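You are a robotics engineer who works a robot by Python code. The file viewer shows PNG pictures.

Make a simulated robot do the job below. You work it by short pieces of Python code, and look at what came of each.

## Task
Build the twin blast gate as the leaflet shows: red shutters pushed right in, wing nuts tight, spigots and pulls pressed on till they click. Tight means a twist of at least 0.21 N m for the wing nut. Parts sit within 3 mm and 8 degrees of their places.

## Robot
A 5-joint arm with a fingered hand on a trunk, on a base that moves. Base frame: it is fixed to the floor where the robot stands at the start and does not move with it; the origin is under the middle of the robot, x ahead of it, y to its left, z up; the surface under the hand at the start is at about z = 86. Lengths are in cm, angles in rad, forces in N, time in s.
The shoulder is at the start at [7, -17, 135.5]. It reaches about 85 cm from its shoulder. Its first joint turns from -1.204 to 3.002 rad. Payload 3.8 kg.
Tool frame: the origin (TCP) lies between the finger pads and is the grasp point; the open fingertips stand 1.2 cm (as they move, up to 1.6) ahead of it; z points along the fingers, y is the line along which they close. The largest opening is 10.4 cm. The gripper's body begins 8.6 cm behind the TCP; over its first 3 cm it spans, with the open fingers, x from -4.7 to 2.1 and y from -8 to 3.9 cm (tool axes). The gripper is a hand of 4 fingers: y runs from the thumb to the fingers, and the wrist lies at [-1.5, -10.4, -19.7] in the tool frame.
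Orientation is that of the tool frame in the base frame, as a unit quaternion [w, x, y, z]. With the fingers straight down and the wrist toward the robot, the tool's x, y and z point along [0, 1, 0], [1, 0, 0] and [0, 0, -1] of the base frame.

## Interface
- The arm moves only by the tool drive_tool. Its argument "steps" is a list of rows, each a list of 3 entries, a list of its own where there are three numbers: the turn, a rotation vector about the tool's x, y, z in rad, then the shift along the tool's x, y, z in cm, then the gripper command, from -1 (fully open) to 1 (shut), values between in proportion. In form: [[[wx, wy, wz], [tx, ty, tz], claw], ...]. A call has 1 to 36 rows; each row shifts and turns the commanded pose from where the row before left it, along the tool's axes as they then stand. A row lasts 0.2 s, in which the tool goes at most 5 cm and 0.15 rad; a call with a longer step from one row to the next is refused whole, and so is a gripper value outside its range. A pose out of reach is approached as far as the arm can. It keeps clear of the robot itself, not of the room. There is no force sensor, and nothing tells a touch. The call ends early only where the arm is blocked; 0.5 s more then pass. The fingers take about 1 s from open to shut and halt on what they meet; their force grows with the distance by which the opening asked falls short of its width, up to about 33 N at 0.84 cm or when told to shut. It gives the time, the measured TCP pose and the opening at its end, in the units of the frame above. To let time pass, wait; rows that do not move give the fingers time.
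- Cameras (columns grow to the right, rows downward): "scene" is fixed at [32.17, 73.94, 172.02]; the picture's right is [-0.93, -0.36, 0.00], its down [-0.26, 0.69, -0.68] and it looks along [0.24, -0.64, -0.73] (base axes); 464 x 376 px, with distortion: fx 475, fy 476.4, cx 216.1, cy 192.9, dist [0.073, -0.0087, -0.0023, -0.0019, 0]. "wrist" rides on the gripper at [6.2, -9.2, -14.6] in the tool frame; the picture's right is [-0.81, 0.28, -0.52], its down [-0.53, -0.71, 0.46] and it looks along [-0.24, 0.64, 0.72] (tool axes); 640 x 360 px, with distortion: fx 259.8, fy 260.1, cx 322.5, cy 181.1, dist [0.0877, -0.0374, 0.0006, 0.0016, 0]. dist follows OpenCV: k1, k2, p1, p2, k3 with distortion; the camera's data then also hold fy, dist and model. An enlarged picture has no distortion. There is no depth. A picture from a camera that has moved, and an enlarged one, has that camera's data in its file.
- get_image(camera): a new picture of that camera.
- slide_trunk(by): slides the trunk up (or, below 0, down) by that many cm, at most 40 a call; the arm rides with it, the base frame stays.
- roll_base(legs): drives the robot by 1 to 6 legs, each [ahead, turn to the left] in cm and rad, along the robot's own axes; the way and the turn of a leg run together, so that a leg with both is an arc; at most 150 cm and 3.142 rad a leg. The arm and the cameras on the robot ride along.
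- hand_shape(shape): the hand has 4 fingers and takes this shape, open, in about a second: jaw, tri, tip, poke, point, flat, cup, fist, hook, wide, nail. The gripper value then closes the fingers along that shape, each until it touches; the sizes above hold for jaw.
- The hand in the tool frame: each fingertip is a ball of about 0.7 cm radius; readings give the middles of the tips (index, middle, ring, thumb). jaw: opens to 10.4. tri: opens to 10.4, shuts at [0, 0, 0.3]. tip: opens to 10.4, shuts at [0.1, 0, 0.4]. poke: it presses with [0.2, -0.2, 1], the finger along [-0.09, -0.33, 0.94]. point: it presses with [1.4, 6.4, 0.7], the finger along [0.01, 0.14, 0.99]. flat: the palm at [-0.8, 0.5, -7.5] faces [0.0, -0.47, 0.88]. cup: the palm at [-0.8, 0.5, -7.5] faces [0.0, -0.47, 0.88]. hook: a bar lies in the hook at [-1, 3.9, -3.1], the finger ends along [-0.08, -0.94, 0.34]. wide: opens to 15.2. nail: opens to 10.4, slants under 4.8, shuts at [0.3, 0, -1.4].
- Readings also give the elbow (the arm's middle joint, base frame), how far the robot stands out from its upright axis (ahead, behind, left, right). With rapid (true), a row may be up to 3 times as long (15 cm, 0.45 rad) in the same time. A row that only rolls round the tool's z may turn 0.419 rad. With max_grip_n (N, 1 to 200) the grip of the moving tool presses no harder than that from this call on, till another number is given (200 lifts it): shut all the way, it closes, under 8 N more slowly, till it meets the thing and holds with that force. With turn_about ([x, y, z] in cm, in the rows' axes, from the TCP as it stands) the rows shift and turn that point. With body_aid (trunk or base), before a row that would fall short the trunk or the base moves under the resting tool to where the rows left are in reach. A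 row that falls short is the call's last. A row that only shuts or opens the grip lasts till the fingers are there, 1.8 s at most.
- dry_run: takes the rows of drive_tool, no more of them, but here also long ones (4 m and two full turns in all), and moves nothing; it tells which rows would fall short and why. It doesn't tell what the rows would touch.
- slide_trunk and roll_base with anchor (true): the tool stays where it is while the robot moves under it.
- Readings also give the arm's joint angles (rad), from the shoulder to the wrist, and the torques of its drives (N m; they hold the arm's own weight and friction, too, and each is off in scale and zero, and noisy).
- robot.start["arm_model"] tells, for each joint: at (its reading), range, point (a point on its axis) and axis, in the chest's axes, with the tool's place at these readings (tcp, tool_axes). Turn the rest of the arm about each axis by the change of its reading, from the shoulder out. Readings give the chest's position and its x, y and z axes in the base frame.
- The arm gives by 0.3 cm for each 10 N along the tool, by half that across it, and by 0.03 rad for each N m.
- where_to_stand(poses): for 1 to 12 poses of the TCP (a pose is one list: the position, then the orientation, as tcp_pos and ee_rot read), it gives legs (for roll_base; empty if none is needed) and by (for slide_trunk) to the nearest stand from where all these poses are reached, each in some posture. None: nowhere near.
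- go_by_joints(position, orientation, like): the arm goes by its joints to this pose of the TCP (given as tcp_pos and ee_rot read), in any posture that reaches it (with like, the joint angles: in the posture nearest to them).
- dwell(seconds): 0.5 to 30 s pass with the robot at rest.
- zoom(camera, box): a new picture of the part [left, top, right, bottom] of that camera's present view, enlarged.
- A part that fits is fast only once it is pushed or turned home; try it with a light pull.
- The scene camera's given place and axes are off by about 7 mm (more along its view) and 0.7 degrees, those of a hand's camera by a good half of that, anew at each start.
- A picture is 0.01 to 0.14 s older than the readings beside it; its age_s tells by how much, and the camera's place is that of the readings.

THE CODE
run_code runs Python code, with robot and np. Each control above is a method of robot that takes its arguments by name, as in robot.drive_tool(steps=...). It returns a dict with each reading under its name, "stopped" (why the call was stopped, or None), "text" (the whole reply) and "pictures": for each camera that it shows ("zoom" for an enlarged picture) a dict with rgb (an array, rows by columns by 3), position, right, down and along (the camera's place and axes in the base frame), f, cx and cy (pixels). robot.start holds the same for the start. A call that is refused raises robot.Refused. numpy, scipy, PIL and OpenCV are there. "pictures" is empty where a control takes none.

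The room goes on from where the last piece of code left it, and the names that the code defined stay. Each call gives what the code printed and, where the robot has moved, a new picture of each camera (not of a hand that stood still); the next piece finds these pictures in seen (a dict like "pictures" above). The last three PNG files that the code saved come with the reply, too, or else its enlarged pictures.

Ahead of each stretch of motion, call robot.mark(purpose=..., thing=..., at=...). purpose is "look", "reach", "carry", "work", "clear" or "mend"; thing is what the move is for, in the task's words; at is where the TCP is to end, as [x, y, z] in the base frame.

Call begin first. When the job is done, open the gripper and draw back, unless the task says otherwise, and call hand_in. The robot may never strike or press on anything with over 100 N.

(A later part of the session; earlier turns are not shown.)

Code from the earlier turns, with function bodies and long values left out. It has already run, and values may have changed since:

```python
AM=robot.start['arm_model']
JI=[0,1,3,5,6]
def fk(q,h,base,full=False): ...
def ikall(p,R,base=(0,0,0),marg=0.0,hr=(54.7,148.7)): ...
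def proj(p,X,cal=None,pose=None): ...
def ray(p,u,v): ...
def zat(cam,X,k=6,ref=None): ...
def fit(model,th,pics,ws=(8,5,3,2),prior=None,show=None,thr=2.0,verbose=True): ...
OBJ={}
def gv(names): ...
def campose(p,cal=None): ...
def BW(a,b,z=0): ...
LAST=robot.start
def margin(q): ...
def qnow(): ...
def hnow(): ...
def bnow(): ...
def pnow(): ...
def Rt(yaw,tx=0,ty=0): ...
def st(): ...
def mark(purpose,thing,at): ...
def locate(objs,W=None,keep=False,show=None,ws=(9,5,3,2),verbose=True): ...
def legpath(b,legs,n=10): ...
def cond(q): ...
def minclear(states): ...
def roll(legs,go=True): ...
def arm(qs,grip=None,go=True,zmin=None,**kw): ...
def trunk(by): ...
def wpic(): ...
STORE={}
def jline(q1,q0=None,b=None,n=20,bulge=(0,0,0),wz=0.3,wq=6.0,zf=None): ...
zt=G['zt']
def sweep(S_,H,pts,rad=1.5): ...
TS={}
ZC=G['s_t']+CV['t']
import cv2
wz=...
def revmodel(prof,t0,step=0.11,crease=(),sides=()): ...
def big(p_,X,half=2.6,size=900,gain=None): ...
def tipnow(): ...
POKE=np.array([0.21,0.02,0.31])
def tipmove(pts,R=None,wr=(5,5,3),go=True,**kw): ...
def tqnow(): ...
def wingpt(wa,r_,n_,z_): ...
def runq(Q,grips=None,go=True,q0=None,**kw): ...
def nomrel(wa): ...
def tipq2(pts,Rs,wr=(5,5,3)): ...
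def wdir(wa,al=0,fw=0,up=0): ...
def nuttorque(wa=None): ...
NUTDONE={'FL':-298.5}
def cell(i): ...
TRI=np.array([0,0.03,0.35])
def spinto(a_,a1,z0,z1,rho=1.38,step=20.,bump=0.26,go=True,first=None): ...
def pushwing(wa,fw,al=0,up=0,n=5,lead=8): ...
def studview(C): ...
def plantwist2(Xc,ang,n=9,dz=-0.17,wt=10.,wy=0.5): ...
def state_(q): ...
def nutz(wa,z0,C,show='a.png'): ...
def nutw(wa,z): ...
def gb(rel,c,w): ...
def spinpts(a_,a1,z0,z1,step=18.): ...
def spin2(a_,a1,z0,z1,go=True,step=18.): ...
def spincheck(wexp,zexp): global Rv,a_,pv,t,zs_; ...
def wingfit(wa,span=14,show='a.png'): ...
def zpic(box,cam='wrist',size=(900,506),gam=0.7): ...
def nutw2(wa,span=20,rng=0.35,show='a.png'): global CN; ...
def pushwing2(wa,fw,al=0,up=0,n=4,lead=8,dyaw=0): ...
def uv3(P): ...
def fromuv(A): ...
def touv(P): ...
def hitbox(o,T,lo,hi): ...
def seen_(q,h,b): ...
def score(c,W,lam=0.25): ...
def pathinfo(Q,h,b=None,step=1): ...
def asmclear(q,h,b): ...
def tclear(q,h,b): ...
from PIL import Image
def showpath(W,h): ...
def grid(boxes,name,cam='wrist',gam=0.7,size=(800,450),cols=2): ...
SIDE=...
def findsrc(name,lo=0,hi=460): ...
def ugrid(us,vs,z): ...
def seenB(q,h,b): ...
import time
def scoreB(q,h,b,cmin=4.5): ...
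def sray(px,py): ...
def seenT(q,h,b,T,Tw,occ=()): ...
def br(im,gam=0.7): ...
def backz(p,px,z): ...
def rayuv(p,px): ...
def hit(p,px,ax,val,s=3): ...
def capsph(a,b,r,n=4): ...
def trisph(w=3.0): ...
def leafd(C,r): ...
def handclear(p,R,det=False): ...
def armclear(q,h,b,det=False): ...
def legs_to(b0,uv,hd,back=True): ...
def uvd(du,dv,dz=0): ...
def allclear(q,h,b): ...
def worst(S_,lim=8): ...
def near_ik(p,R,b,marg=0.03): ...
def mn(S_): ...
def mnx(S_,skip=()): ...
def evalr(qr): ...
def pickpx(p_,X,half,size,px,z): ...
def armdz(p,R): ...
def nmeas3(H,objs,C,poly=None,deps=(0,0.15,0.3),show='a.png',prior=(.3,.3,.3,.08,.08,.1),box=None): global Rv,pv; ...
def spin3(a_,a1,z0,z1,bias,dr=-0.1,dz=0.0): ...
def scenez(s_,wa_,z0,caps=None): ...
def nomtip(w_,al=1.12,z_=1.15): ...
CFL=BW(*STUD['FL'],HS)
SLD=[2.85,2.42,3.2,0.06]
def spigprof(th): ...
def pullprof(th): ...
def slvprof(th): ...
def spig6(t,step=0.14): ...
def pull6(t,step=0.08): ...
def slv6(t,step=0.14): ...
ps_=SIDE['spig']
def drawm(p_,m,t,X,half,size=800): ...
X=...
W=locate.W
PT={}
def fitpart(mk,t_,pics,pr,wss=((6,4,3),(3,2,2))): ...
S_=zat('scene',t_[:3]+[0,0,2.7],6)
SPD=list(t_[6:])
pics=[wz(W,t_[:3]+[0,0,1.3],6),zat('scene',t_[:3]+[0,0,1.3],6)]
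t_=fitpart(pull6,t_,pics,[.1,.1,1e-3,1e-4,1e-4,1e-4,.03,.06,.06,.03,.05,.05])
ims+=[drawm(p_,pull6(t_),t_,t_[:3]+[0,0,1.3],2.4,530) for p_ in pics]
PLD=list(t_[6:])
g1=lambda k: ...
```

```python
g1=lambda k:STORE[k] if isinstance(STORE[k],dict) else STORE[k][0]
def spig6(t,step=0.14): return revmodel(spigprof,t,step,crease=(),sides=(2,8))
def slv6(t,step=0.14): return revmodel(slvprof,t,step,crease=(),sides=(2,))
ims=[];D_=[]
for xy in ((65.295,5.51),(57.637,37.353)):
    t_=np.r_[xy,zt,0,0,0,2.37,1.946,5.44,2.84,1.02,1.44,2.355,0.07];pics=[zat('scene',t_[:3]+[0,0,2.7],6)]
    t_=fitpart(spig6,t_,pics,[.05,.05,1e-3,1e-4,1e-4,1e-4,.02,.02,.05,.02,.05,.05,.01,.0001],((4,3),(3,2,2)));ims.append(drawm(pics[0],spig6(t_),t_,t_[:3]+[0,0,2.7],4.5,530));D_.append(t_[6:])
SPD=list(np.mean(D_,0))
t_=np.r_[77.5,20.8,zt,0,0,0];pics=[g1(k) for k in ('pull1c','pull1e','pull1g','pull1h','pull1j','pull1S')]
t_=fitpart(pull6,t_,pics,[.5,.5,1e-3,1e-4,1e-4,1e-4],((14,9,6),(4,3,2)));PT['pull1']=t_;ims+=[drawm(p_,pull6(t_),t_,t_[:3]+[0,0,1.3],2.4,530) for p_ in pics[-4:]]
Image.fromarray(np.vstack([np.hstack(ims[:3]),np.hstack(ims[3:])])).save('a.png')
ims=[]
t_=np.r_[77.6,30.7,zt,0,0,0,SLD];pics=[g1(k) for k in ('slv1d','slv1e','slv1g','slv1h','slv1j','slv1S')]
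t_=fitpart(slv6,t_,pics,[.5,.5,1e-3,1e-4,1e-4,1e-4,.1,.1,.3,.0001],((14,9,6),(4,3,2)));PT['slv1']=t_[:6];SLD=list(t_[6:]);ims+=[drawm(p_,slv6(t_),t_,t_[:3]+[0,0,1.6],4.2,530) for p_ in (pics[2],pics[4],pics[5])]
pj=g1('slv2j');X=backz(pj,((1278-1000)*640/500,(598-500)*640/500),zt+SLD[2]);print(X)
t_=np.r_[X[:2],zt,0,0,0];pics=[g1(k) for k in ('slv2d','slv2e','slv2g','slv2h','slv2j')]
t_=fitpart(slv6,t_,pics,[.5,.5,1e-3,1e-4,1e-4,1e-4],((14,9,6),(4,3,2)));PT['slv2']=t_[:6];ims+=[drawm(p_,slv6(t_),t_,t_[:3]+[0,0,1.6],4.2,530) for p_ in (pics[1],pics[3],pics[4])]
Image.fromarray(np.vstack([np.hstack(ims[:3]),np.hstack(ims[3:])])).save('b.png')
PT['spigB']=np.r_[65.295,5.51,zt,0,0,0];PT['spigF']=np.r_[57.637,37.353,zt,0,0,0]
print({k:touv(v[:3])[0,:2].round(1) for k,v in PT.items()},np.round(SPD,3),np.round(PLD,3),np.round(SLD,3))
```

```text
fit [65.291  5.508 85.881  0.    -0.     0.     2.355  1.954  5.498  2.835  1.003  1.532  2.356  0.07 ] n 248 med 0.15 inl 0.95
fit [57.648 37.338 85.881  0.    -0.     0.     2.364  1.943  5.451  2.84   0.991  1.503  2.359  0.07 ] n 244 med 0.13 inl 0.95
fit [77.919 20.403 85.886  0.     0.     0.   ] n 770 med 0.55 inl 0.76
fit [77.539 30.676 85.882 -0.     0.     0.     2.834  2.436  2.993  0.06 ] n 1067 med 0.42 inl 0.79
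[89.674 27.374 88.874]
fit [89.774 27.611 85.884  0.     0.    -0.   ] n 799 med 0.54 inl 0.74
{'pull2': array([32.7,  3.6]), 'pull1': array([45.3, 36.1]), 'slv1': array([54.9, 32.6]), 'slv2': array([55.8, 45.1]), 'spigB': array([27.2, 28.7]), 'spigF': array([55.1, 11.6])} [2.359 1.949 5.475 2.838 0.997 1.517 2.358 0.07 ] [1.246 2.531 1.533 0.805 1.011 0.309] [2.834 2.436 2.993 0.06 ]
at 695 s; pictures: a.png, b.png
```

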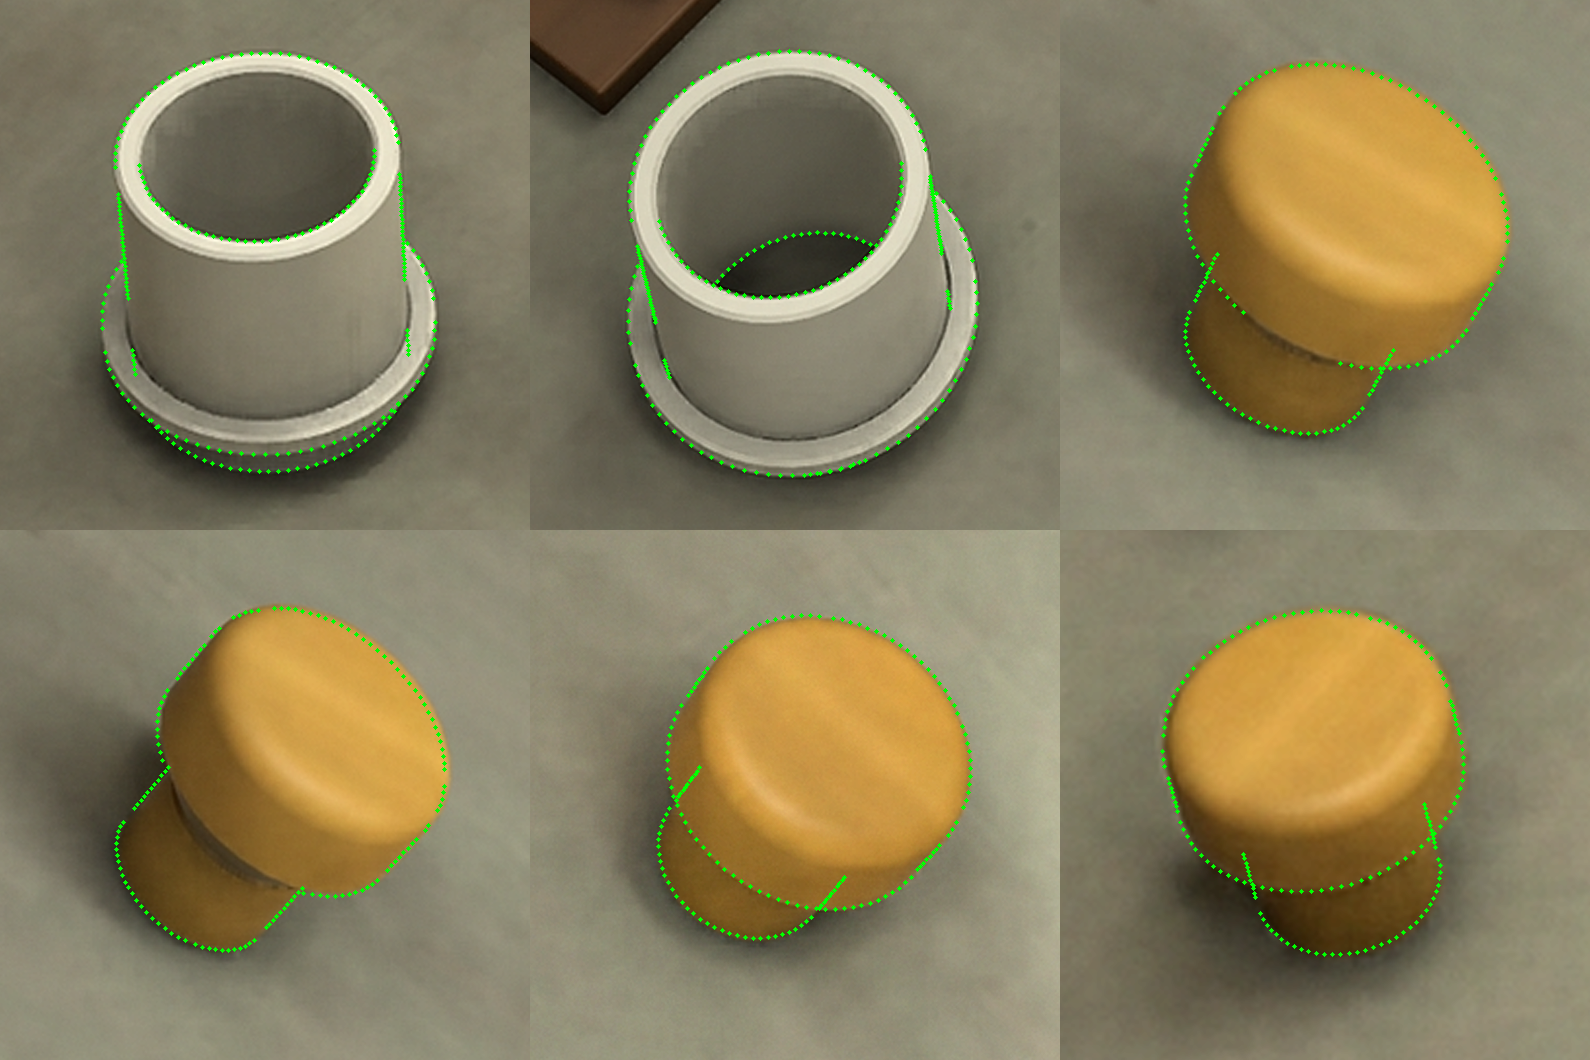

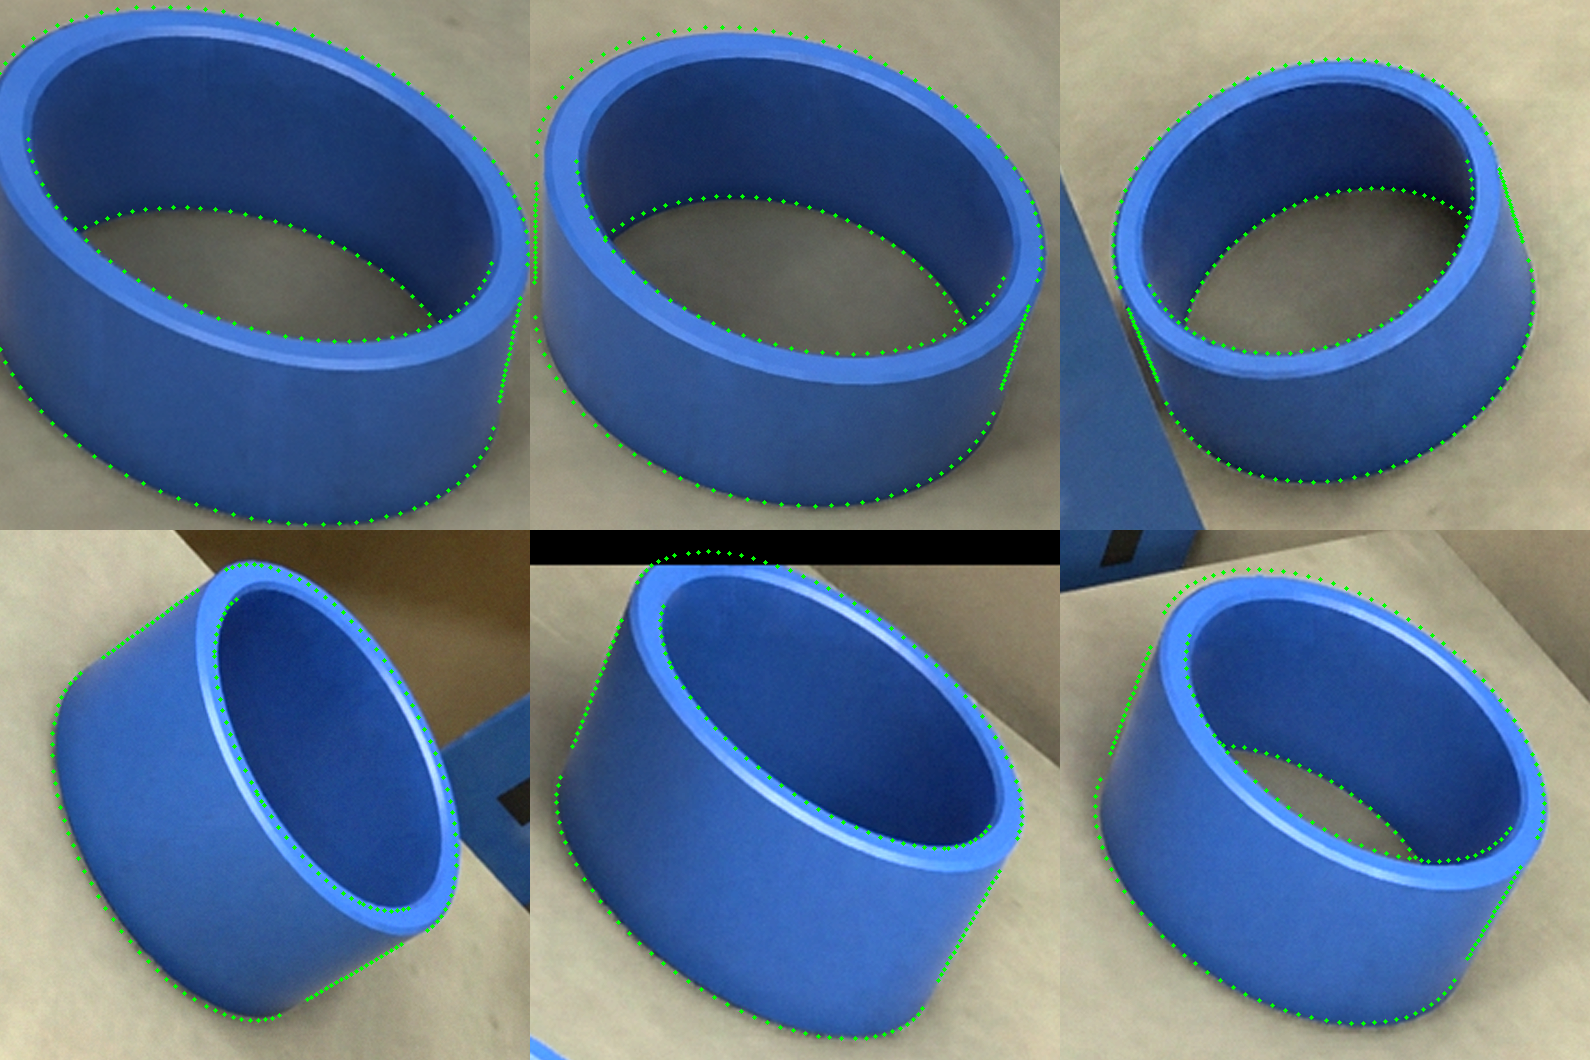

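```python
SPD=[2.355,1.95,5.5,2.845,1.0,1.5,2.355,0.07];SLD=[2.82,2.43,3.0,0.06]
HOLE={'R':BW(0,-4.354,ZC),'L':BW(0,4.354,ZC)}
print(TS,OBJ['tailR'][1],gv(OBJ['tailR'][1]),findsrc('tailmodel',0,445))
PINS={k:np.r_[TS[k][0]-6.56*np.cos(TS[k][2]),TS[k][1]-6.56*np.sin(TS[k][2]),BW(0,0,0.8)[2]] for k in 'RL'};print({k:touv(v).round(2) for k,v in PINS.items()})
TGT={'spigB':PT['spigB'][:3]+[0,0,4.4],'spigF':PT['spigF'][:3]+[0,0,4.4],'holeR':HOLE['R']+[0,0,7.2],'holeL':HOLE['L']+[0,0,7.2],'slv1':PT['slv1'][:3]+[0,0,2.1],'slv2':PT['slv2'][:3]+[0,0,2.1],'pull1':PT['pull1'][:3]+[0,0,2],'pull2':PT['pull2'][:3]+[0,0,2],'pinR':PINS['R']+[0,0,3.5],'pinL':PINS['L']+[0,0,3.5]}
def bestfor(X,bxy,yaws=range(-40,130,10),top=1,hmax=145,ret=False):
    out=[];az=np.degrees(np.arctan2(*(X[:2]-bxy)[::-1]))
    for hd in np.arange(az+14,az+70,5):
        b=np.r_[bxy,np.radians(hd)]
        for yw in yaws:
            R_=Rt(yw)
            for q,h in ikall(X-R_@TRI,R_,b,marg=0.07,hr=(100,hmax)):
                s,c=cond(q);out.append((6*max(0,0.2-margin(q))/0.2+max(0,s-0.7)*2+max(0,c-4)*0.4,hd,yw,q,h,b))
    out.sort(key=lambda x:x[0]);res=[]
    for o in out:
        if minclear([(o[3],o[4],o[5]),(o[3],o[4]+6,o[5])])[0]>3: res.append(o)
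        if len(res)>=top: break
    return res
t_=time.time()
for uv in [(10,-25.5),(18,-25.5),(24,-25.5),(30,-25.5),(36,-25.5)]:
    bxy=fromuv([*uv,0])[0,:2];print(uv)
    print('   ',' | '.join('%s %s'%(k,'%.1f h%.0f y%.0f q0 %.1f'%(r[0][0],r[0][1],r[0][2],r[0][3][0]) if r else 'NONE') for k,r in ((k,bestfor(X,bxy)) for k,X in TGT.items())))
print(time.time()-t_)
```

```text
{'R': array([45.771, -9.505, -0.315]), 'L': array([48.48 , -1.183, -0.315])} ['bx', 'by', 'bz'] [49.258 -5.849 90.849] None
{'R': array([[ 6.9 ,  8.2 , 91.65]]), 'L': array([[15.65,  8.21, 91.65]])}
(10, -25.5)
Traceback (most recent call last):
  File "code530", line 22, in <genexpr>
    print('   ',' | '.join('%s %s'%(k,'%.1f h%.0f y%.0f q0 %.1f'%(r[0][0],r[0][1],r[0][2],r[0][3][0]) if r else 'NONE') for k,r in ((k,bestfor(X,bxy)) for k,X in TGT.items())))
                                                                                                                                   ^^^^^^^^^^^^^^^^^^^^^^^^^^^^^^^^^^^^^^^^^^^
  File "code530", line 22, in <genexpr>
    print('   ',' | '.join('%s %s'%(k,'%.1f h%.0f y%.0f q0 %.1f'%(r[0][0],r[0][1],r[0][2],r[0][3][0]) if r else 'NONE') for k,r in ((k,bestfor(X,bxy)) for k,X in TGT.items())))
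                                                                                                                                       ~~~~~~~^^^^^^^
  File "code530", line 13, in bestfor
    s,c=cond(q);out.append((6*max(0,0.2-margin(q))/0.2+max(0,s-0.7)*2+max(0,c-4)*0.4,hd,yw,q,h,b))
        ~~~~^^^
  File "code7", line 13, in fk_chest
    pts.append(R@PT[i]+p);axs.append(R@AX[i])
                 ~~^^^
KeyError: 0
at 695 s; pictures: none, as the robot has not moved
```

```python
PARTS=dict(PT)
PT=np.array([AM['point'][i] for i in JI]);print(fk(qnow(),hnow(),bnow())[0]-pnow())
t_=time.time()
for uv in [(10,-25.5),(18,-25.5),(24,-25.5),(30,-25.5),(36,-25.5)]:
    bxy=fromuv([*uv,0])[0,:2];print(uv)
    print('   ',' | '.join('%s %s'%(k,'%.1f h%.0f y%.0f q0 %.1f'%(r[0][0],r[0][1],r[0][2],r[0][3][0]) if r else 'NONE') for k,r in ((k,bestfor(X,bxy)) for k,X in TGT.items())))
print(time.time()-t_)
```

```text
[-0.017 -0.119  0.026]
(10, -25.5)
    spigB 0.0 h34 y40 q0 -0.9 | spigF 0.0 h67 y70 q0 -0.9 | holeR 0.2 h17 y60 q0 -1.0 | holeL 0.2 h29 y70 q0 -0.9 | slv1 0.0 h84 y70 q0 -0.9 | slv2 3.6 h64 y0 q0 0.9 | pull1 0.0 h76 y50 q0 -0.9 | pull2 1.0 h79 y80 q0 -0.9 | pinR 3.0 h11 y110 q0 -0.9 | pinL 2.8 h26 y120 q0 -0.9
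(18, -25.5)
    spigB 0.0 h56 y60 q0 -0.9 | spigF 0.1 h76 y90 q0 -0.9 | holeR 0.1 h7 y50 q0 -0.9 | holeL 0.2 h18 y60 q0 -1.0 | slv1 0.0 h78 y70 q0 -0.9 | slv2 1.4 h69 y60 q0 -1.0 | pull1 0.0 h70 y60 q0 -0.9 | pull2 1.3 h68 y70 q0 -1.0 | pinR 1.8 h-2 y90 q0 -0.9 | pinL 3.1 h12 y110 q0 -0.9
(24, -25.5)
    spigB 0.0 h49 y50 q0 -0.9 | spigF 0.0 h66 y90 q0 -0.9 | holeR 0.1 h-1 y40 q0 -0.9 | holeL 0.2 h10 y60 q0 -1.0 | slv1 0.0 h54 y50 q0 -0.9 | slv2 0.6 h65 y60 q0 -0.9 | pull1 0.0 h40 y40 q0 -0.9 | pull2 3.2 h63 y70 q0 -1.1 | pinR 1.2 h-11 y70 q0 -0.9 | pinL 2.2 h2 y100 q0 -0.9
(30, -25.5)
    spigB 0.0 h23 y30 q0 -0.9 | spigF 0.0 h55 y100 q0 -0.9 | holeR 0.0 h-2 y20 q0 -0.9 | holeL 0.1 h3 y50 q0 -0.9 | slv1 0.0 h39 y40 q0 -0.9 | slv2 0.2 h66 y50 q0 -0.9 | pull1 0.0 h40 y40 q0 -0.9 | pull2 2.4 h46 y50 q0 -1.0 | pinR 0.7 h-18 y50 q0 -0.9 | pinL 1.4 h-7 y80 q0 -0.9
(36, -25.5)
    spigB 0.0 h37 y40 q0 -0.9 | spigF 0.5 h48 y90 q0 -1.0 | holeR 0.0 h-8 y10 q0 -0.9 | holeL 0.1 h-4 y30 q0 -0.9 | slv1 0.0 h34 y40 q0 -0.9 | slv2 0.0 h62 y40 q0 -0.9 | pull1 0.0 h25 y30 q0 -0.9 | pull2 2.0 h30 y30 q0 -0.9 | pinR 0.1 h-20 y20 q0 -0.9 | pinL 0.9 h-15 y60 q0 -0.9
8.84373950958252
at 695 s; pictures: none, as the robot has not moved
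```

```python
for uv in [(4,-30),(12,-30),(20,-30),(28,-29),(34,-29),(40,-28),(28,-33),(36,-33),(44,-31)]:
    bxy=fromuv([*uv,0])[0,:2];print(uv)
    print('   ',' | '.join('%s %s'%(k,'%.1f h%.0f y%.0f q%.1f'%(r[0][0],r[0][1],r[0][2],r[0][3][0]) if r else 'NONE') for k,r in ((k,bestfor(X,bxy)) for k,X in TGT.items())))
```

```text
(4, -30)
    spigB 0.0 h38 y40 q-0.9 | spigF 0.0 h72 y70 q-0.9 | holeR 0.1 h25 y60 q-0.9 | holeL 0.0 h40 y70 q-1.0 | slv1 1.5 h80 y-10 q0.6 | slv2 25.6 h81 y10 q1.5 | pull1 0.6 h73 y60 q-1.0 | pull2 0.0 h61 y110 q-0.9 | pinR 1.0 h20 y90 q-0.9 | pinL 0.8 h33 y100 q-0.9
(12, -30)
    spigB 0.0 h31 y30 q-0.9 | spigF 0.0 h62 y60 q-0.9 | holeR 0.1 h15 y50 q-0.9 | holeL 0.1 h26 y60 q-0.9 | slv1 0.3 h80 y60 q-1.0 | slv2 4.3 h61 y0 q1.3 | pull1 0.1 h73 y60 q-0.9 | pull2 0.9 h48 y120 q-0.9 | pinR 1.0 h8 y80 q-0.9 | pinL 1.0 h21 y90 q-0.9
(20, -30)
    spigB 0.0 h23 y30 q-0.9 | spigF 0.0 h86 y90 q-0.9 | holeR 0.0 h11 y40 q-0.9 | holeL 0.1 h16 y50 q-0.9 | slv1 0.0 h75 y50 q-1.0 | slv2 3.9 h61 y50 q-1.0 | pull1 0.0 h67 y60 q-0.9 | pull2 1.7 h37 y120 q-0.9 | pinR 0.8 h-3 y70 q-0.9 | pinL 1.0 h10 y80 q-0.9
(28, -29)
    spigB 0.0 h15 y20 q-0.9 | spigF 0.0 h60 y90 q-1.0 | holeR 0.0 h2 y20 q-0.9 | holeL 0.1 h6 y40 q-0.9 | slv1 0.0 h70 y60 q-0.9 | slv2 1.0 h57 y50 q-1.0 | pull1 0.0 h61 y50 q-0.9 | pull2 3.1 h44 y50 q-1.0 | pinR 0.3 h-9 y40 q-1.0 | pinL 0.9 h-2 y70 q-0.9
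(34, -29)
    spigB 0.0 h9 y10 q-0.9 | spigF 0.1 h49 y90 q-0.9 | holeR 0.0 h1 y20 q-0.9 | holeL 0.0 h4 y30 q-0.9 | slv1 0.0 h40 y40 q-0.9 | slv2 0.4 h57 y50 q-0.9 | pull1 0.0 h31 y30 q-0.9 | pull2 3.3 h34 y40 q-1.0 | pinR 0.0 h-15 y20 q-0.9 | pinL 0.6 h-5 y40 q-1.0
(40, -28)
    spigB 0.0 h3 y10 q-0.9 | spigF 0.4 h42 y90 q-1.0 | holeR 0.0 h-20 y-10 q-0.9 | holeL 0.1 h-2 y20 q-0.9 | slv1 0.0 h30 y30 q-0.9 | slv2 0.1 h58 y40 q-0.9 | pull1 0.0 h31 y30 q-0.9 | pull2 3.4 h23 y30 q-1.0 | pinR 0.0 h-16 y10 q-0.9 | pinL 0.1 h-13 y30 q-0.9
(28, -33)
    spigB 0.0 h15 y20 q-0.9 | spigF 0.0 h57 y70 q-0.9 | holeR 0.0 h3 y10 q-0.9 | holeL 0.0 h12 y30 q-0.9 | slv1 0.0 h68 y60 q-0.9 | slv2 3.7 h61 y50 q-1.0 | pull1 0.0 h60 y50 q-0.9 | pull2 0.9 h48 y50 q-0.9 | pinR 0.1 h-6 y30 q-0.9 | pinL 0.1 h4 y50 q-1.0
(36, -33)
    spigB 0.0 h8 y10 q-0.9 | spigF 0.0 h49 y70 q-0.9 | holeR 0.0 h-14 y-10 q-0.9 | holeL 0.0 h9 y30 q-0.9 | slv1 0.0 h62 y50 q-0.9 | slv2 1.9 h50 y40 q-1.0 | pull1 0.0 h54 y50 q-0.9 | pull2 1.3 h11 y90 q-0.9 | pinR 0.0 h-9 y10 q-0.9 | pinL 0.0 h-5 y30 q-0.9
(44, -31)
    spigB 0.0 h0 y0 q-0.9 | spigF 0.0 h36 y80 q-0.9 | holeR 0.0 h-22 y-20 q-0.9 | holeL 0.0 h-9 y0 q-0.9 | slv1 0.0 h31 y30 q-0.9 | slv2 0.3 h50 y40 q-0.9 | pull1 0.0 h22 y20 q-0.9 | pull2 1.4 h-2 y80 q-0.9 | pinR 0.0 h-17 y-10 q-0.9 | pinL 0.0 h-10 y20 q-1.0
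at 695 s; pictures: none, as the robot has not moved
```

```python
Wf=wpic();o_,d_=ray(Wf,80,3);print('cart wheel',touv(o_+d_*(3-o_[2])/d_[2]).round(0))
C=CFL;CS=C[:2].copy();CN=np.r_[C[:2]+[0,-0.03],0];zs_=C[2]-0.96
S_=zat('scene',np.r_[C[:2],zs_+0.9],6);print(scenez('FL',65,-0.95)[0])
wa=65.0;X=wingpt(wa,1.15,1.1,1.12);b0=bnow()
for d_,a_ in ((17.5,5),(15,10),(13,14),(16.5,8),(14,12)):
    legs=[(0,np.radians(a_*0.7)),(d_,np.radians(a_*0.3))];b_=legpath(b0,legs,3)[-1];R_=Rt(62);q,h=near_ik(X-R_@POKE,R_,b_)
    print((d_,a_),touv(np.r_[b_[:2],0])[0,:2].round(1),q.round(2),round(h,1),np.round(cond(q),1),'tip miss',(fk(qnow(),hnow(),b_)[0]-X)[:2].round(1))
print(hnow())
```

```text
cart wheel [[154. -57.   3.]]
[(np.float64(-0.927), np.float64(66.1)), (np.float64(-0.926), np.float64(66.1))]
(17.5, 5) [ -6.6 -25.6] [-0.88  1.08  2.07 -0.62  1.22] 143.8 [1.5 6.9] tip miss [-0.7  4. ]
(15, 10) [ -9.2 -26.8] [-0.84  1.01  1.91 -0.52  1.21] 147.0 [1.6 6.7] tip miss [-4.4  5.6]
Traceback (most recent call last):
  File "code534", line 6, in <module>
    legs=[(0,np.radians(a_*0.7)),(d_,np.radians(a_*0.3))];b_=legpath(b0,legs,3)[-1];R_=Rt(62);q,h=near_ik(X-R_@POKE,R_,b_)
                                                                                                  ~~~~~~~^^^^^^^^^^^^^^^^^
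  File "code470", line 10, in near_ik
    def near_ik(p,R,b,marg=0.03): return [x for x in ikall(p,R,b,marg=marg,hr=(90,148)) if x[0][0]<0][0]
                                         ~~~~~~~~~~~~~~~~~~~~~~~~~~~~~~~~~~~~~~~~~~~~~~~~~~~~~~~~~~~~^^^
IndexError: list index out of range
at 695 s; pictures: 3332_zoom.png, 3334_zoom.png, 3336_zoom.png
```

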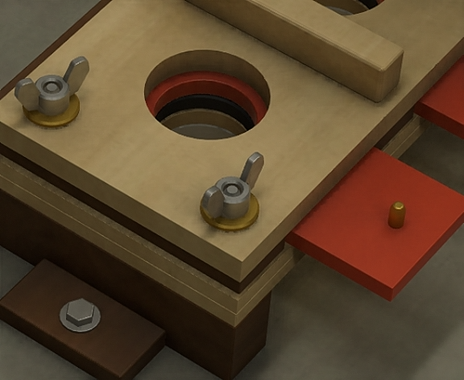

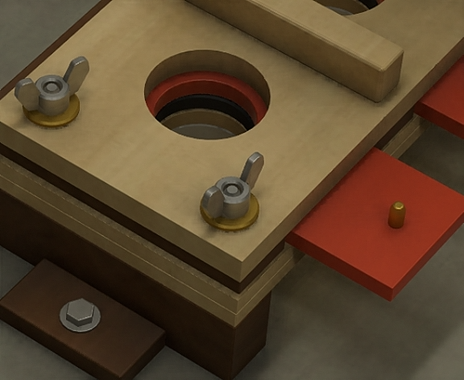

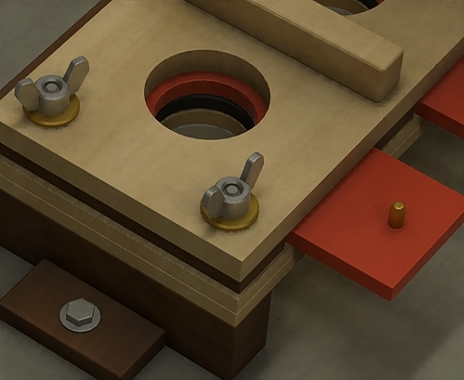

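```python
for d_ in (0,5,8,11,14):
  for a_ in (6,9,12):
    legs=[(0,np.radians(a_)),(d_,0)];b_=legpath(b0,legs,3)[-1];R_=Rt(63)
    for q,h in ikall(X-R_@POKE,R_,b_,marg=0.05,hr=(100,145)): print((d_,a_),touv(np.r_[b_[:2],0])[0,:2].round(1),q.round(2),round(h,1),np.round(cond(q),1),'tip miss',(fk(qnow(),hnow(),b_)[0]-X)[:2].round(1))
```

```text
(0, 6) [-24.1 -25.9] [-1.    2.12  1.99 -0.54  2.26] 132.5 [0.3 4.1] tip miss [ -6.7 -11.9]
(0, 9) [-24.1 -25.9] [-1.    2.    1.98 -0.56  2.19] 134.0 [0.4 4.2] tip miss [-7.8 -9.6]
(0, 12) [-24.1 -25.9] [-1.    1.88  1.96 -0.56  2.11] 135.6 [0.4 4.4] tip miss [-9.  -7.4]
(5, 6) [-19.1 -25.9] [-0.97  1.89  2.09 -0.63  2.03] 134.3 [0.4 4.9] tip miss [-5.2 -7.1]
(5, 9) [-19.1 -26.2] [-0.96  1.75  2.05 -0.62  1.93] 136.2 [0.5 5. ] tip miss [-6.6 -4.8]
(5, 12) [-19.2 -26.5] [-0.95  1.6   2.   -0.6   1.83] 138.3 [0.7 5.2] tip miss [-8.1 -2.5]
(8, 6) [-16.1 -26. ] [-0.95  1.72  2.12 -0.66  1.86] 135.8 [0.6 5.4] tip miss [-4.4 -4.2]
(8, 9) [-16.1 -26.4] [-0.94  1.56  2.06 -0.63  1.74] 138.1 [0.7 5.6] tip miss [-5.9 -1.9]
(8, 12) [-16.2 -26.8] [-0.92  1.41  1.99 -0.59  1.63] 140.7 [0.9 5.7] tip miss [-7.5  0.4]
(11, 6) [-13.1 -26. ] [-0.93  1.52  2.13 -0.66  1.66] 137.9 [0.8 6. ] tip miss [-3.5 -1.3]
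(11, 9) [-13.1 -26.6] [-0.91  1.36  2.04 -0.61  1.54] 140.8 [1. 6.] tip miss [-5.1  1.1]
(11, 12) [-13.2 -27.2] [-0.88  1.2   1.94 -0.55  1.42] 144.0 [1.2 6. ] tip miss [-6.9  3.4]
(14, 6) [-10.1 -26.1] [-0.9   1.3   2.1  -0.64  1.44] 140.7 [1.1 6.4] tip miss [-2.6  1.5]
(14, 9) [-10.2 -26.8] [-0.88  1.14  1.98 -0.56  1.32] 144.3 [1.3 6.2] tip miss [-4.4  4. ]
at 695 s; pictures: none, as the robot has not moved
```

```python
legs=[(11.5,np.radians(8))]
mark('reach','wing nut',X-Rt(63)@POKE)
S_=[(qnow(),hnow(),bb) for bb in legpath(bnow(),legs,10)];print(sweep(S_,(np.zeros(3),np.eye(3)),[(0.2,0,1.0)],3))
roll(legs)
LM=['asm5','tailR','tailL','board','pull2'];pv,Rv=locate(LM);off=pv-fk(qnow(),hnow(),bnow())[0]
wa=66.0;X=wingpt(wa,1.15,1.1,1.12);R_=Rt(64);q,h=near_ik(X-R_@POKE-off,R_,bnow());print(q.round(2),h,hnow())
Q=jline(q,n=8,wz=0.5);zz_=[(fk(x,hnow(),bnow())[0]+off+fk(x,hnow(),bnow())[1]@POKE)[2]-zs_ for x in Q];print(np.round(zz_,2))
assert min(zz_)>3.0
arm(Q);st()
pv,Rv=locate(LM);tw=nutw(wa,zs_);CN=np.r_[tw[:2],0];wa=np.degrees(tw[5]);o_=nomrel(wa)
```

```text
{'table': 11.2, 'wall': 43.9, 'leaflet': 21.7, 'asm': 1.9}
vis [43.723  5.724 97.862] [59.277 -3.873  1.036] adj [ 3.369  0.867  1.75  -0.002  0.041 -0.104] n [('asm5', 46), ('tailL', 53), ('board', 59), ('pull2', 60)] med 0.29 inl 0.96
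[-0.91  1.38  2.09 -0.64  1.53] 140.07897170711695 143.77
[4.41 4.49 4.57 4.64 4.7  4.75 4.79 4.82]
t 697.5 tcp [47.65  5.01 98.4 ] ypr [63.985  0.137  0.086] w 0.0 q [-0.913  1.382  2.091 -0.637  1.538] h 143.88 base [  1.25  -15.63   74.984] moderr [-0.005  0.02  -0.206] [-0.001  0.     0.002] tq [3.05 7.44 2.34 0.02 0.2 ]
vis [47.516  4.958 98.4  ] [63.797 -0.039  0.291] adj [ 4.103 -0.372 -2.078 -0.05   0.013 -0.048] n [('asm5', 51), ('tailL', 56), ('board', 97), ('pull2', 59)] med 0.29 inl 0.90
wrist nut [-0.05  -0.045 -0.96 ] wing 65.9
unloaded tip along 1.03 normal 1.08 z 4.85
at 698 s; pictures: scene, wrist, 3347_zoom.png, 3348_zoom.png, 3349_zoom.png
```

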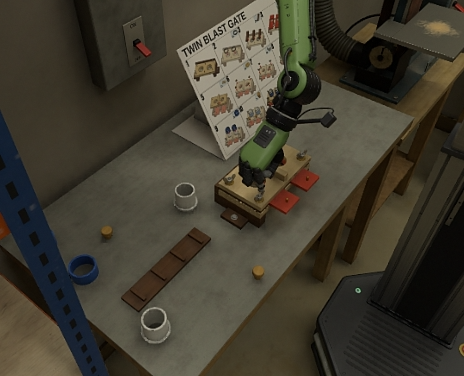

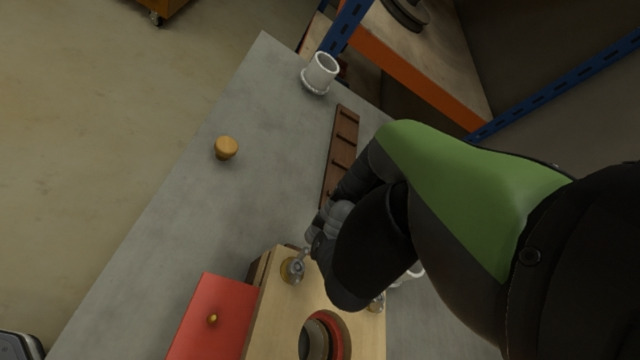

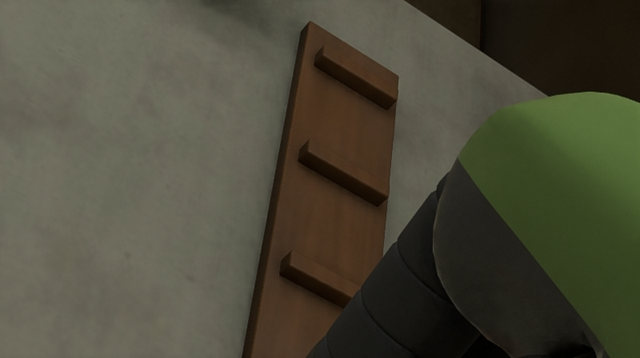

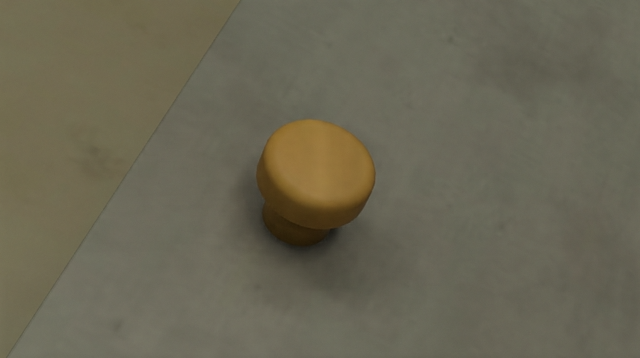

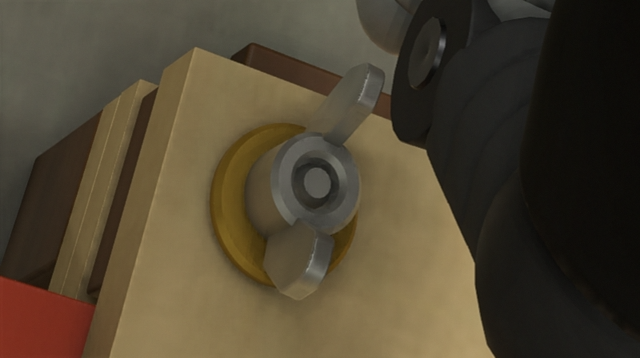

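```python
mark('work','wing nut',wingpt(52,1.15,0.7,1.15)-Rv@POKE)
trunk(1.15-o_[2]);st()
pv,Rv=locate(LM,verbose=False);o_=nomrel(wa);print(LAST['fingertips'][0])
assert 0.85<o_[1]<1.4 and 0.9<o_[2]<1.35
pts=[wingpt(66,1.22,0.92,1.12),wingpt(66,1.25,0.45,1.04),wingpt(66,1.27,0.0,0.97),wingpt(64,1.3,-0.35,0.92),wingpt(60,1.3,-0.62,0.88)]
Q,D=tipq2(pts,[Rt(y_) for y_ in (64,64,64,62,59)]);print(D.round(1).T);runq(Q);st()
pv,Rv=locate(LM,verbose=False);wa=nutw2(60,14,0.2);nuttorque(wa);nomrel(wa);print(LAST['fingertips'][0])
```

```text
t 698.6 tcp [47.62  4.98 94.81] ypr [63.985  0.052  0.223] w 0.0 q [-0.915  1.386  2.091 -0.635  1.541] h 140.02 base [  1.06  -15.48   74.983] moderr [ 0.177 -0.159  0.053] [0.002 0.001 0.   ] tq [2.84 7.48 1.86 0.15 0.2 ]
unloaded tip along 1.07 normal 1.10 z 1.29
[0.26, 0.13, 0.29]
[[ 0.   0.   0.   0.   0. ]
 [-0.3  0.1  0.6  0.6  0.4]
 [-0.   0.   0.1  0.1  0.1]
 [-0.3  0.1  0.5  0.5  0.3]]
t 700.0 tcp [48.12  4.92 94.81] ypr [59.149  0.202  0.301] w 0.0 q [-0.915  1.379  2.08  -0.668  1.606] h 140.09 base [  0.69 -15.39  75.06] moderr [0.171 0.024 0.211] [-0.002 -0.005 -0.001] tq [ 0.06  9.55 -8.51 -5.04 -0.6 ]
wrist nut [-0.028 -0.078 -0.96 ] wing 63.8
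F [ 20.1 -11.    1. ] |F| 23.0 dir -29 resid [-0.2   0.6  -0.04  0.03 -0.01]
tip along 1.12 normal 0.64 z 1.18 | Fn 22.9 Fa -1.0 Fz 1.0 | twist 0.255 Nm
unloaded tip along 1.21 normal 0.57 z 1.13
[0.27, -0.08, 0.27]
at 700 s; pictures: scene, wrist, a.png
```

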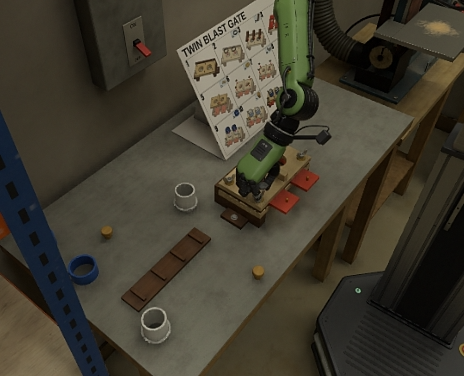

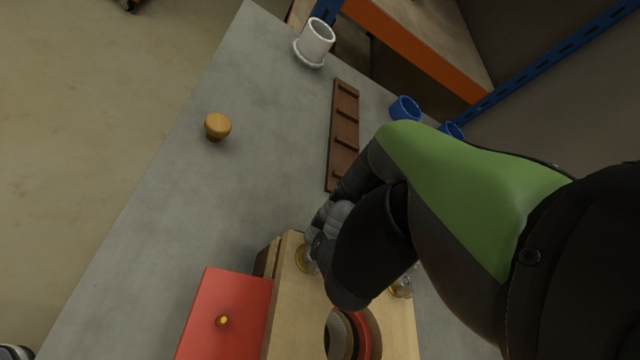

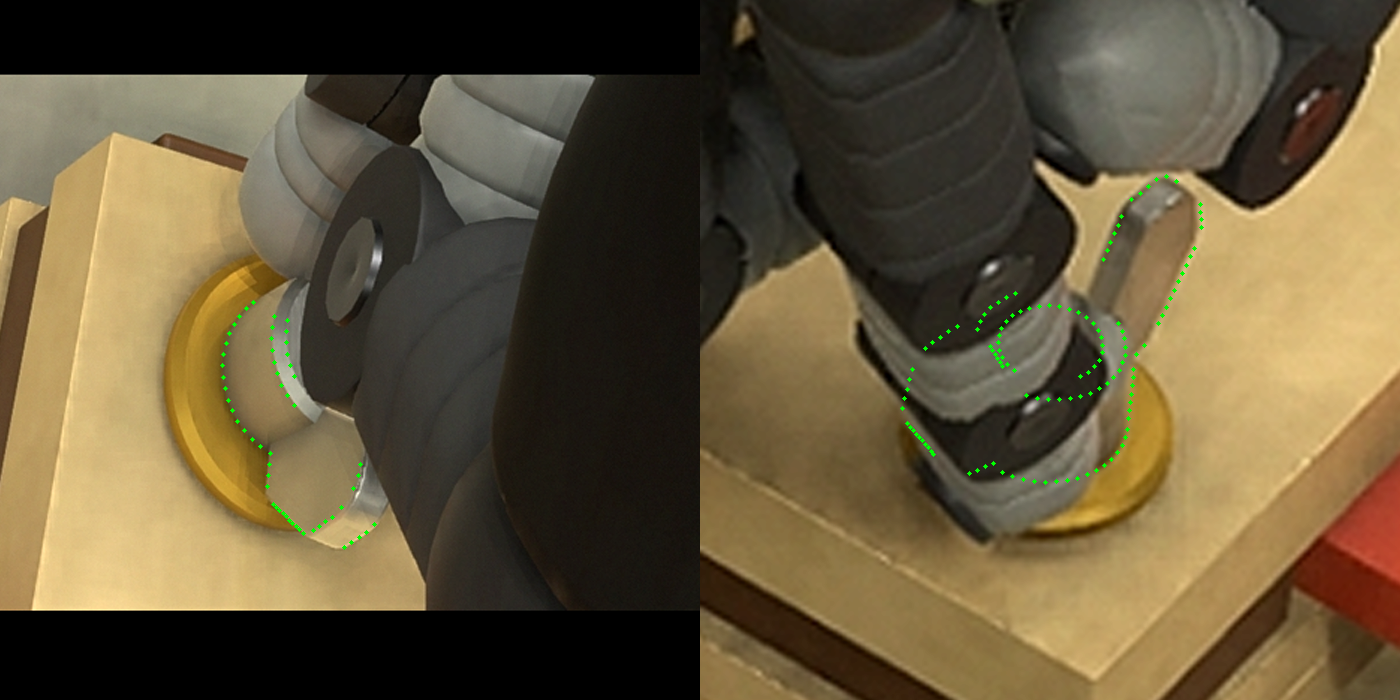

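```python
pushwing2(wa,0.8,al=-0.03,up=-0.06,n=3,lead=8,dyaw=-7)
pv,Rv=locate(LM,verbose=False);wa=nutw2(wa-11,12,0.2);nuttorque(wa);nomrel(wa);print(LAST['fingertips'][0])
```

```text
end [52.7 -0.2  0.9] step 0.03
t 701.1 tcp [48.46  4.81 94.8 ] ypr [53.02  -0.108  1.124] w 0.0 q [-0.906  1.358  2.094 -0.737  1.679] h 140.2 base [  0.65  -15.1    75.031] moderr [ 0.152 -0.114 -0.022] [-0.004 -0.004  0.   ] tq [ -2.82   8.77 -12.56  -7.64  -1.11]
wrist nut [-0.087 -0.048 -0.96 ] wing 50.6
F [ 27.  -22.6   5.3] |F| 35.6 dir -40 resid [ 0.34 -0.05 -0.    0.04 -0.09]
tip along 1.07 normal 0.69 z 1.22 | Fn 35.2 Fa -0.3 Fz 5.3 | twist 0.376 Nm
unloaded tip along 1.16 normal 0.53 z 1.22
[0.37, -0.06, 0.31]
at 701 s; pictures: scene, wrist, a.png
```

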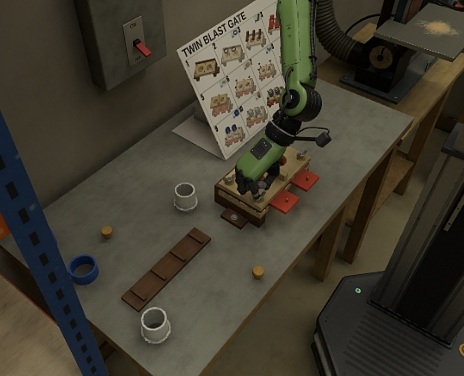

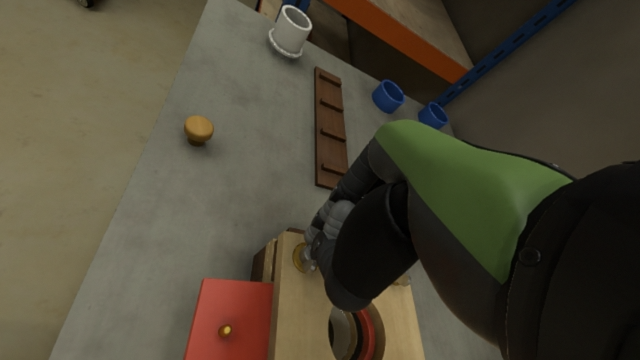

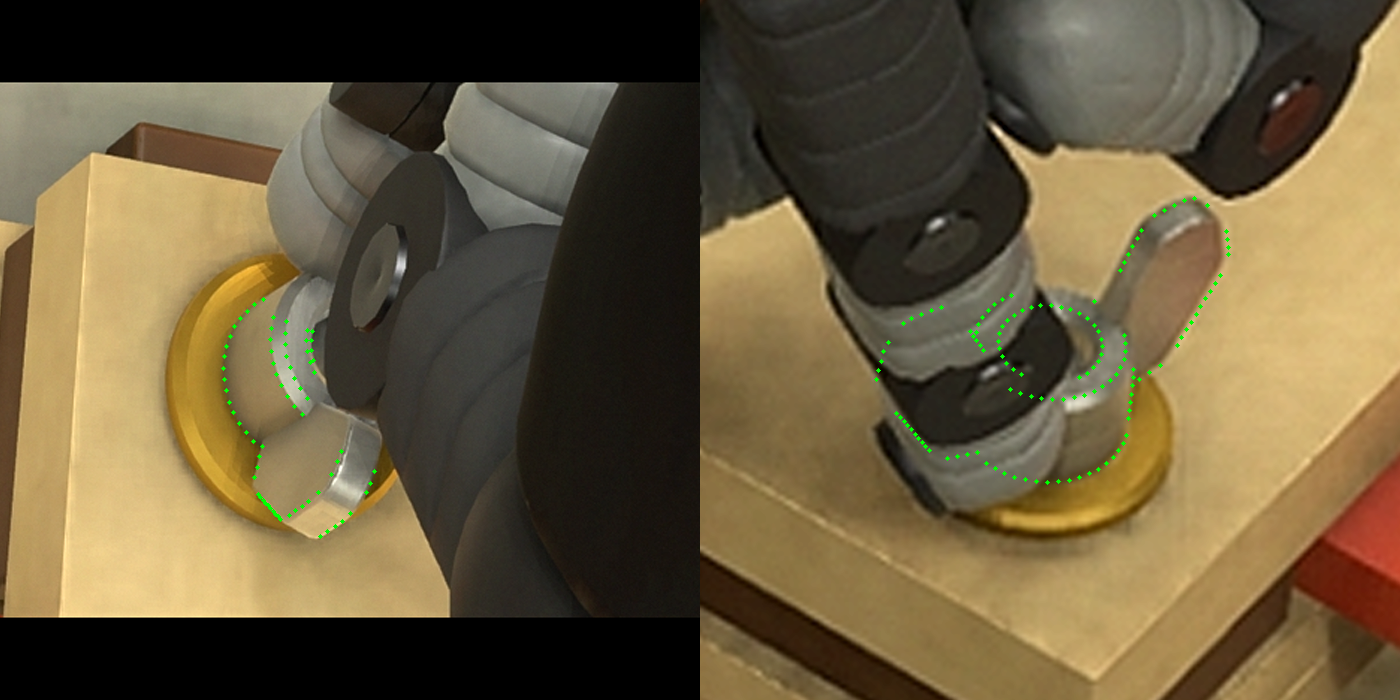

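```python
mark('clear','wing nut',pnow()+[-0.5,0.3,7.0])
X_=tipnow();d0=wdir(wa+6,0.0,-2.6,0.2)
tipmove([X_+d0*s for s in (0.25,0.5,0.75,0.92,1)],R=Rv);st()
trunk(7.0);st()
NUTDONE['FL']=scenez('FL',wa,-0.95)[0][0][1];print({k:scenez(k,w_,-0.95)[0][0] for k,w_ in NUTDONE.items()})
b0=bnow();bxy=fromuv([42,-31.5,0])[0,:2]
XF=PARTS['spigF'][:3]+[0,0,4.45]
for r in bestfor(XF,bxy,top=8): print('%.1f hd %.0f yaw %.0f'%r[:3],r[3].round(2),'h %.1f'%r[4],np.round(cond(r[3]),1),minclear([(r[3],r[4],r[5])]))
for k in ('holeR','holeL','spigB'):
    print(k)
    for r in bestfor(TGT[k],bxy,top=10): print('  %.1f hd %.0f yaw %.0f'%r[:3],r[3].round(2),'h %.1f'%r[4],np.round(cond(r[3]),1))
```

```text
dev [0.   3.21 0.99 1.23] step 0.05
t 702.5 tcp [47.86  5.21 94.43] ypr [53.475 -3.301  0.606] w 0.0 q [-0.801  1.171  2.115 -0.796  1.457] h 140.04 base [  1.13  -15.62   74.959] moderr [ 0.024 -0.048  0.013] [0.001 0.    0.001] tq [2.03 8.12 3.03 0.1  0.2 ]
t 703.9 tcp [ 47.8    5.41 101.42] ypr [53.475 -3.301  0.606] w 0.0 q [-0.803  1.176  2.117 -0.796  1.463] h 146.99 base [  1.18  -15.65   74.984] moderr [-0.047  0.133 -0.019] [ 0.    -0.001 -0.   ] tq [1.26 8.76 3.03 0.05 0.26]
{'FL': (np.float64(-0.938), np.float64(51.8)), 'BL': (np.float64(-0.946), np.float64(50.0)), 'BR': (np.float64(-0.826), np.float64(41.4)), 'FR': (np.float64(-0.939), np.float64(52.9))}
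0.0 hd 38 yaw 80 [-0.93  1.85  2.17 -0.17  1.26] h 129.5 [0.7 3.8] (np.float64(4.214151153556346), 'upright')
0.1 hd 38 yaw 90 [-0.95  1.91  2.11 -0.02  1.16] h 129.5 [0.8 3.5] (np.float64(4.219757339317129), 'upright')
0.3 hd 38 yaw 70 [-0.92  1.81  2.24 -0.33  1.36] h 129.3 [0.8 4.3] (np.float64(4.347199740788691), 'upright')
0.4 hd 58 yaw 60 [-0.94  0.99  1.88 -0.28  0.96] h 144.4 [0.9 3.8] (np.float64(4.611482344734492), 'upright')
0.4 hd 38 yaw 100 [-0.96  1.98  2.06  0.13  1.07] h 129.2 [0.8 3.3] (np.float64(4.363854940929281), 'upright')
0.4 hd 43 yaw 70 [-0.97  1.62  2.17 -0.32  1.23] h 133.0 [0.7 4. ] (np.float64(4.3463597909516185), 'upright')
0.5 hd 43 yaw 60 [-0.95  1.57  2.23 -0.49  1.33] h 132.5 [0.8 4.8] (np.float64(4.61413631817304), 'upright')
0.5 hd 33 yaw 90 [-0.85  2.08  2.17  0.02  1.28] h 125.0 [0.9 4. ] (np.float64(4.220032763790416), 'upright')
holeR
  0.0 hd -20 yaw -20 [-0.93  2.34  1.99 -0.43  2.35] h 133.7 [0.4 3.6]
  0.0 hd -15 yaw -10 [-0.9   2.08  1.94 -0.31  2.02] h 136.0 [0.6 3.5]
  0.0 hd -10 yaw -10 [-0.93  1.9   1.91 -0.34  1.9 ] h 139.5 [0.6 3.6]
  0.0 hd -5 yaw -10 [-0.93  1.71  1.85 -0.34  1.78] h 142.8 [0.7 3.7]
  0.1 hd -20 yaw -10 [-0.85  2.27  1.97 -0.26  2.14] h 131.9 [0.7 3.5]
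  0.1 hd -5 yaw 0 [-0.92  1.69  1.79 -0.17  1.62] h 142.9 [0.7 3.2]
  0.1 hd -10 yaw 0 [-0.9   1.87  1.85 -0.17  1.73] h 139.3 [0.8 3.2]
  0.2 hd -5 yaw 10 [-0.92  1.7   1.72  0.    1.5 ] h 142.6 [0.8 2.9]
  0.2 hd -5 yaw 20 [-0.93  1.73  1.66  0.17  1.39] h 142.1 [0.8 2.9]
  0.3 hd -15 yaw 0 [-0.86  2.04  1.89 -0.15  1.84] h 135.3 [0.8 3.3]
holeL
  0.0 hd -12 yaw 0 [-0.84  2.2   2.12 -0.38  2.03] h 133.0 [0.7 4.1]
  0.0 hd -7 yaw 0 [-0.89  2.    2.08 -0.43  1.9 ] h 137.0 [0.6 4.1]
  0.1 hd -2 yaw 0 [-0.92  1.8   2.04 -0.44  1.76] h 140.5 [0.6 4.2]
  0.1 hd -2 yaw 10 [-0.91  1.78  1.97 -0.27  1.61] h 140.8 [0.7 3.6]
  0.1 hd 3 yaw 20 [-0.94  1.62  1.84 -0.09  1.38] h 144.4 [0.7 3. ]
  0.1 hd 3 yaw 10 [-0.93  1.59  1.9  -0.26  1.49] h 144.4 [0.7 3.5]
  0.1 hd 3 yaw 30 [-0.95  1.67  1.78  0.07  1.28] h 144.0 [0.7 2.9]
  0.1 hd -7 yaw 10 [-0.87  1.97  2.03 -0.26  1.73] h 137.0 [0.8 3.7]
  0.1 hd -12 yaw -10 [-0.9   2.28  2.15 -0.55  2.25] h 134.0 [0.4 4.3]
  0.2 hd -2 yaw 20 [-0.91  1.79  1.91 -0.1   1.48] h 140.8 [0.8 3.1]
spigB
  0.0 hd 7 yaw 10 [-0.91  2.13  1.87 -0.27  2.09] h 125.5 [0.7 3.4]
  0.0 hd 12 yaw 10 [-0.93  1.94  1.84 -0.29  1.98] h 129.0 [0.6 3.4]
  0.0 hd 17 yaw 10 [-0.94  1.76  1.79 -0.3   1.86] h 132.2 [0.7 3.5]
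  0.0 hd 27 yaw 40 [-0.95  1.48  1.46  0.25  1.3 ] h 137.4 [0.7 2.9]
  0.0 hd 32 yaw 30 [-0.92  1.3   1.41  0.14  1.33] h 141.3 [0.7 2.9]
  0.0 hd 32 yaw 40 [-0.95  1.35  1.36  0.29  1.24] h 140.2 [0.6 2.9]
  0.0 hd 37 yaw 30 [-0.9   1.17  1.29  0.2   1.27] h 144.2 [0.6 2.9]
  0.0 hd 37 yaw 40 [-0.94  1.23  1.25  0.35  1.19] h 142.8 [0.5 2.9]
  0.0 hd 27 yaw 30 [-0.93  1.44  1.51  0.09  1.4 ] h 138.3 [0.7 2.9]
  0.1 hd 22 yaw 10 [-0.94  1.58  1.73 -0.28  1.75] h 135.5 [0.7 3.6]
at 704 s; pictures: scene, wrist, 3394_zoom.png, 3396_zoom.png, 3398_zoom.png
```

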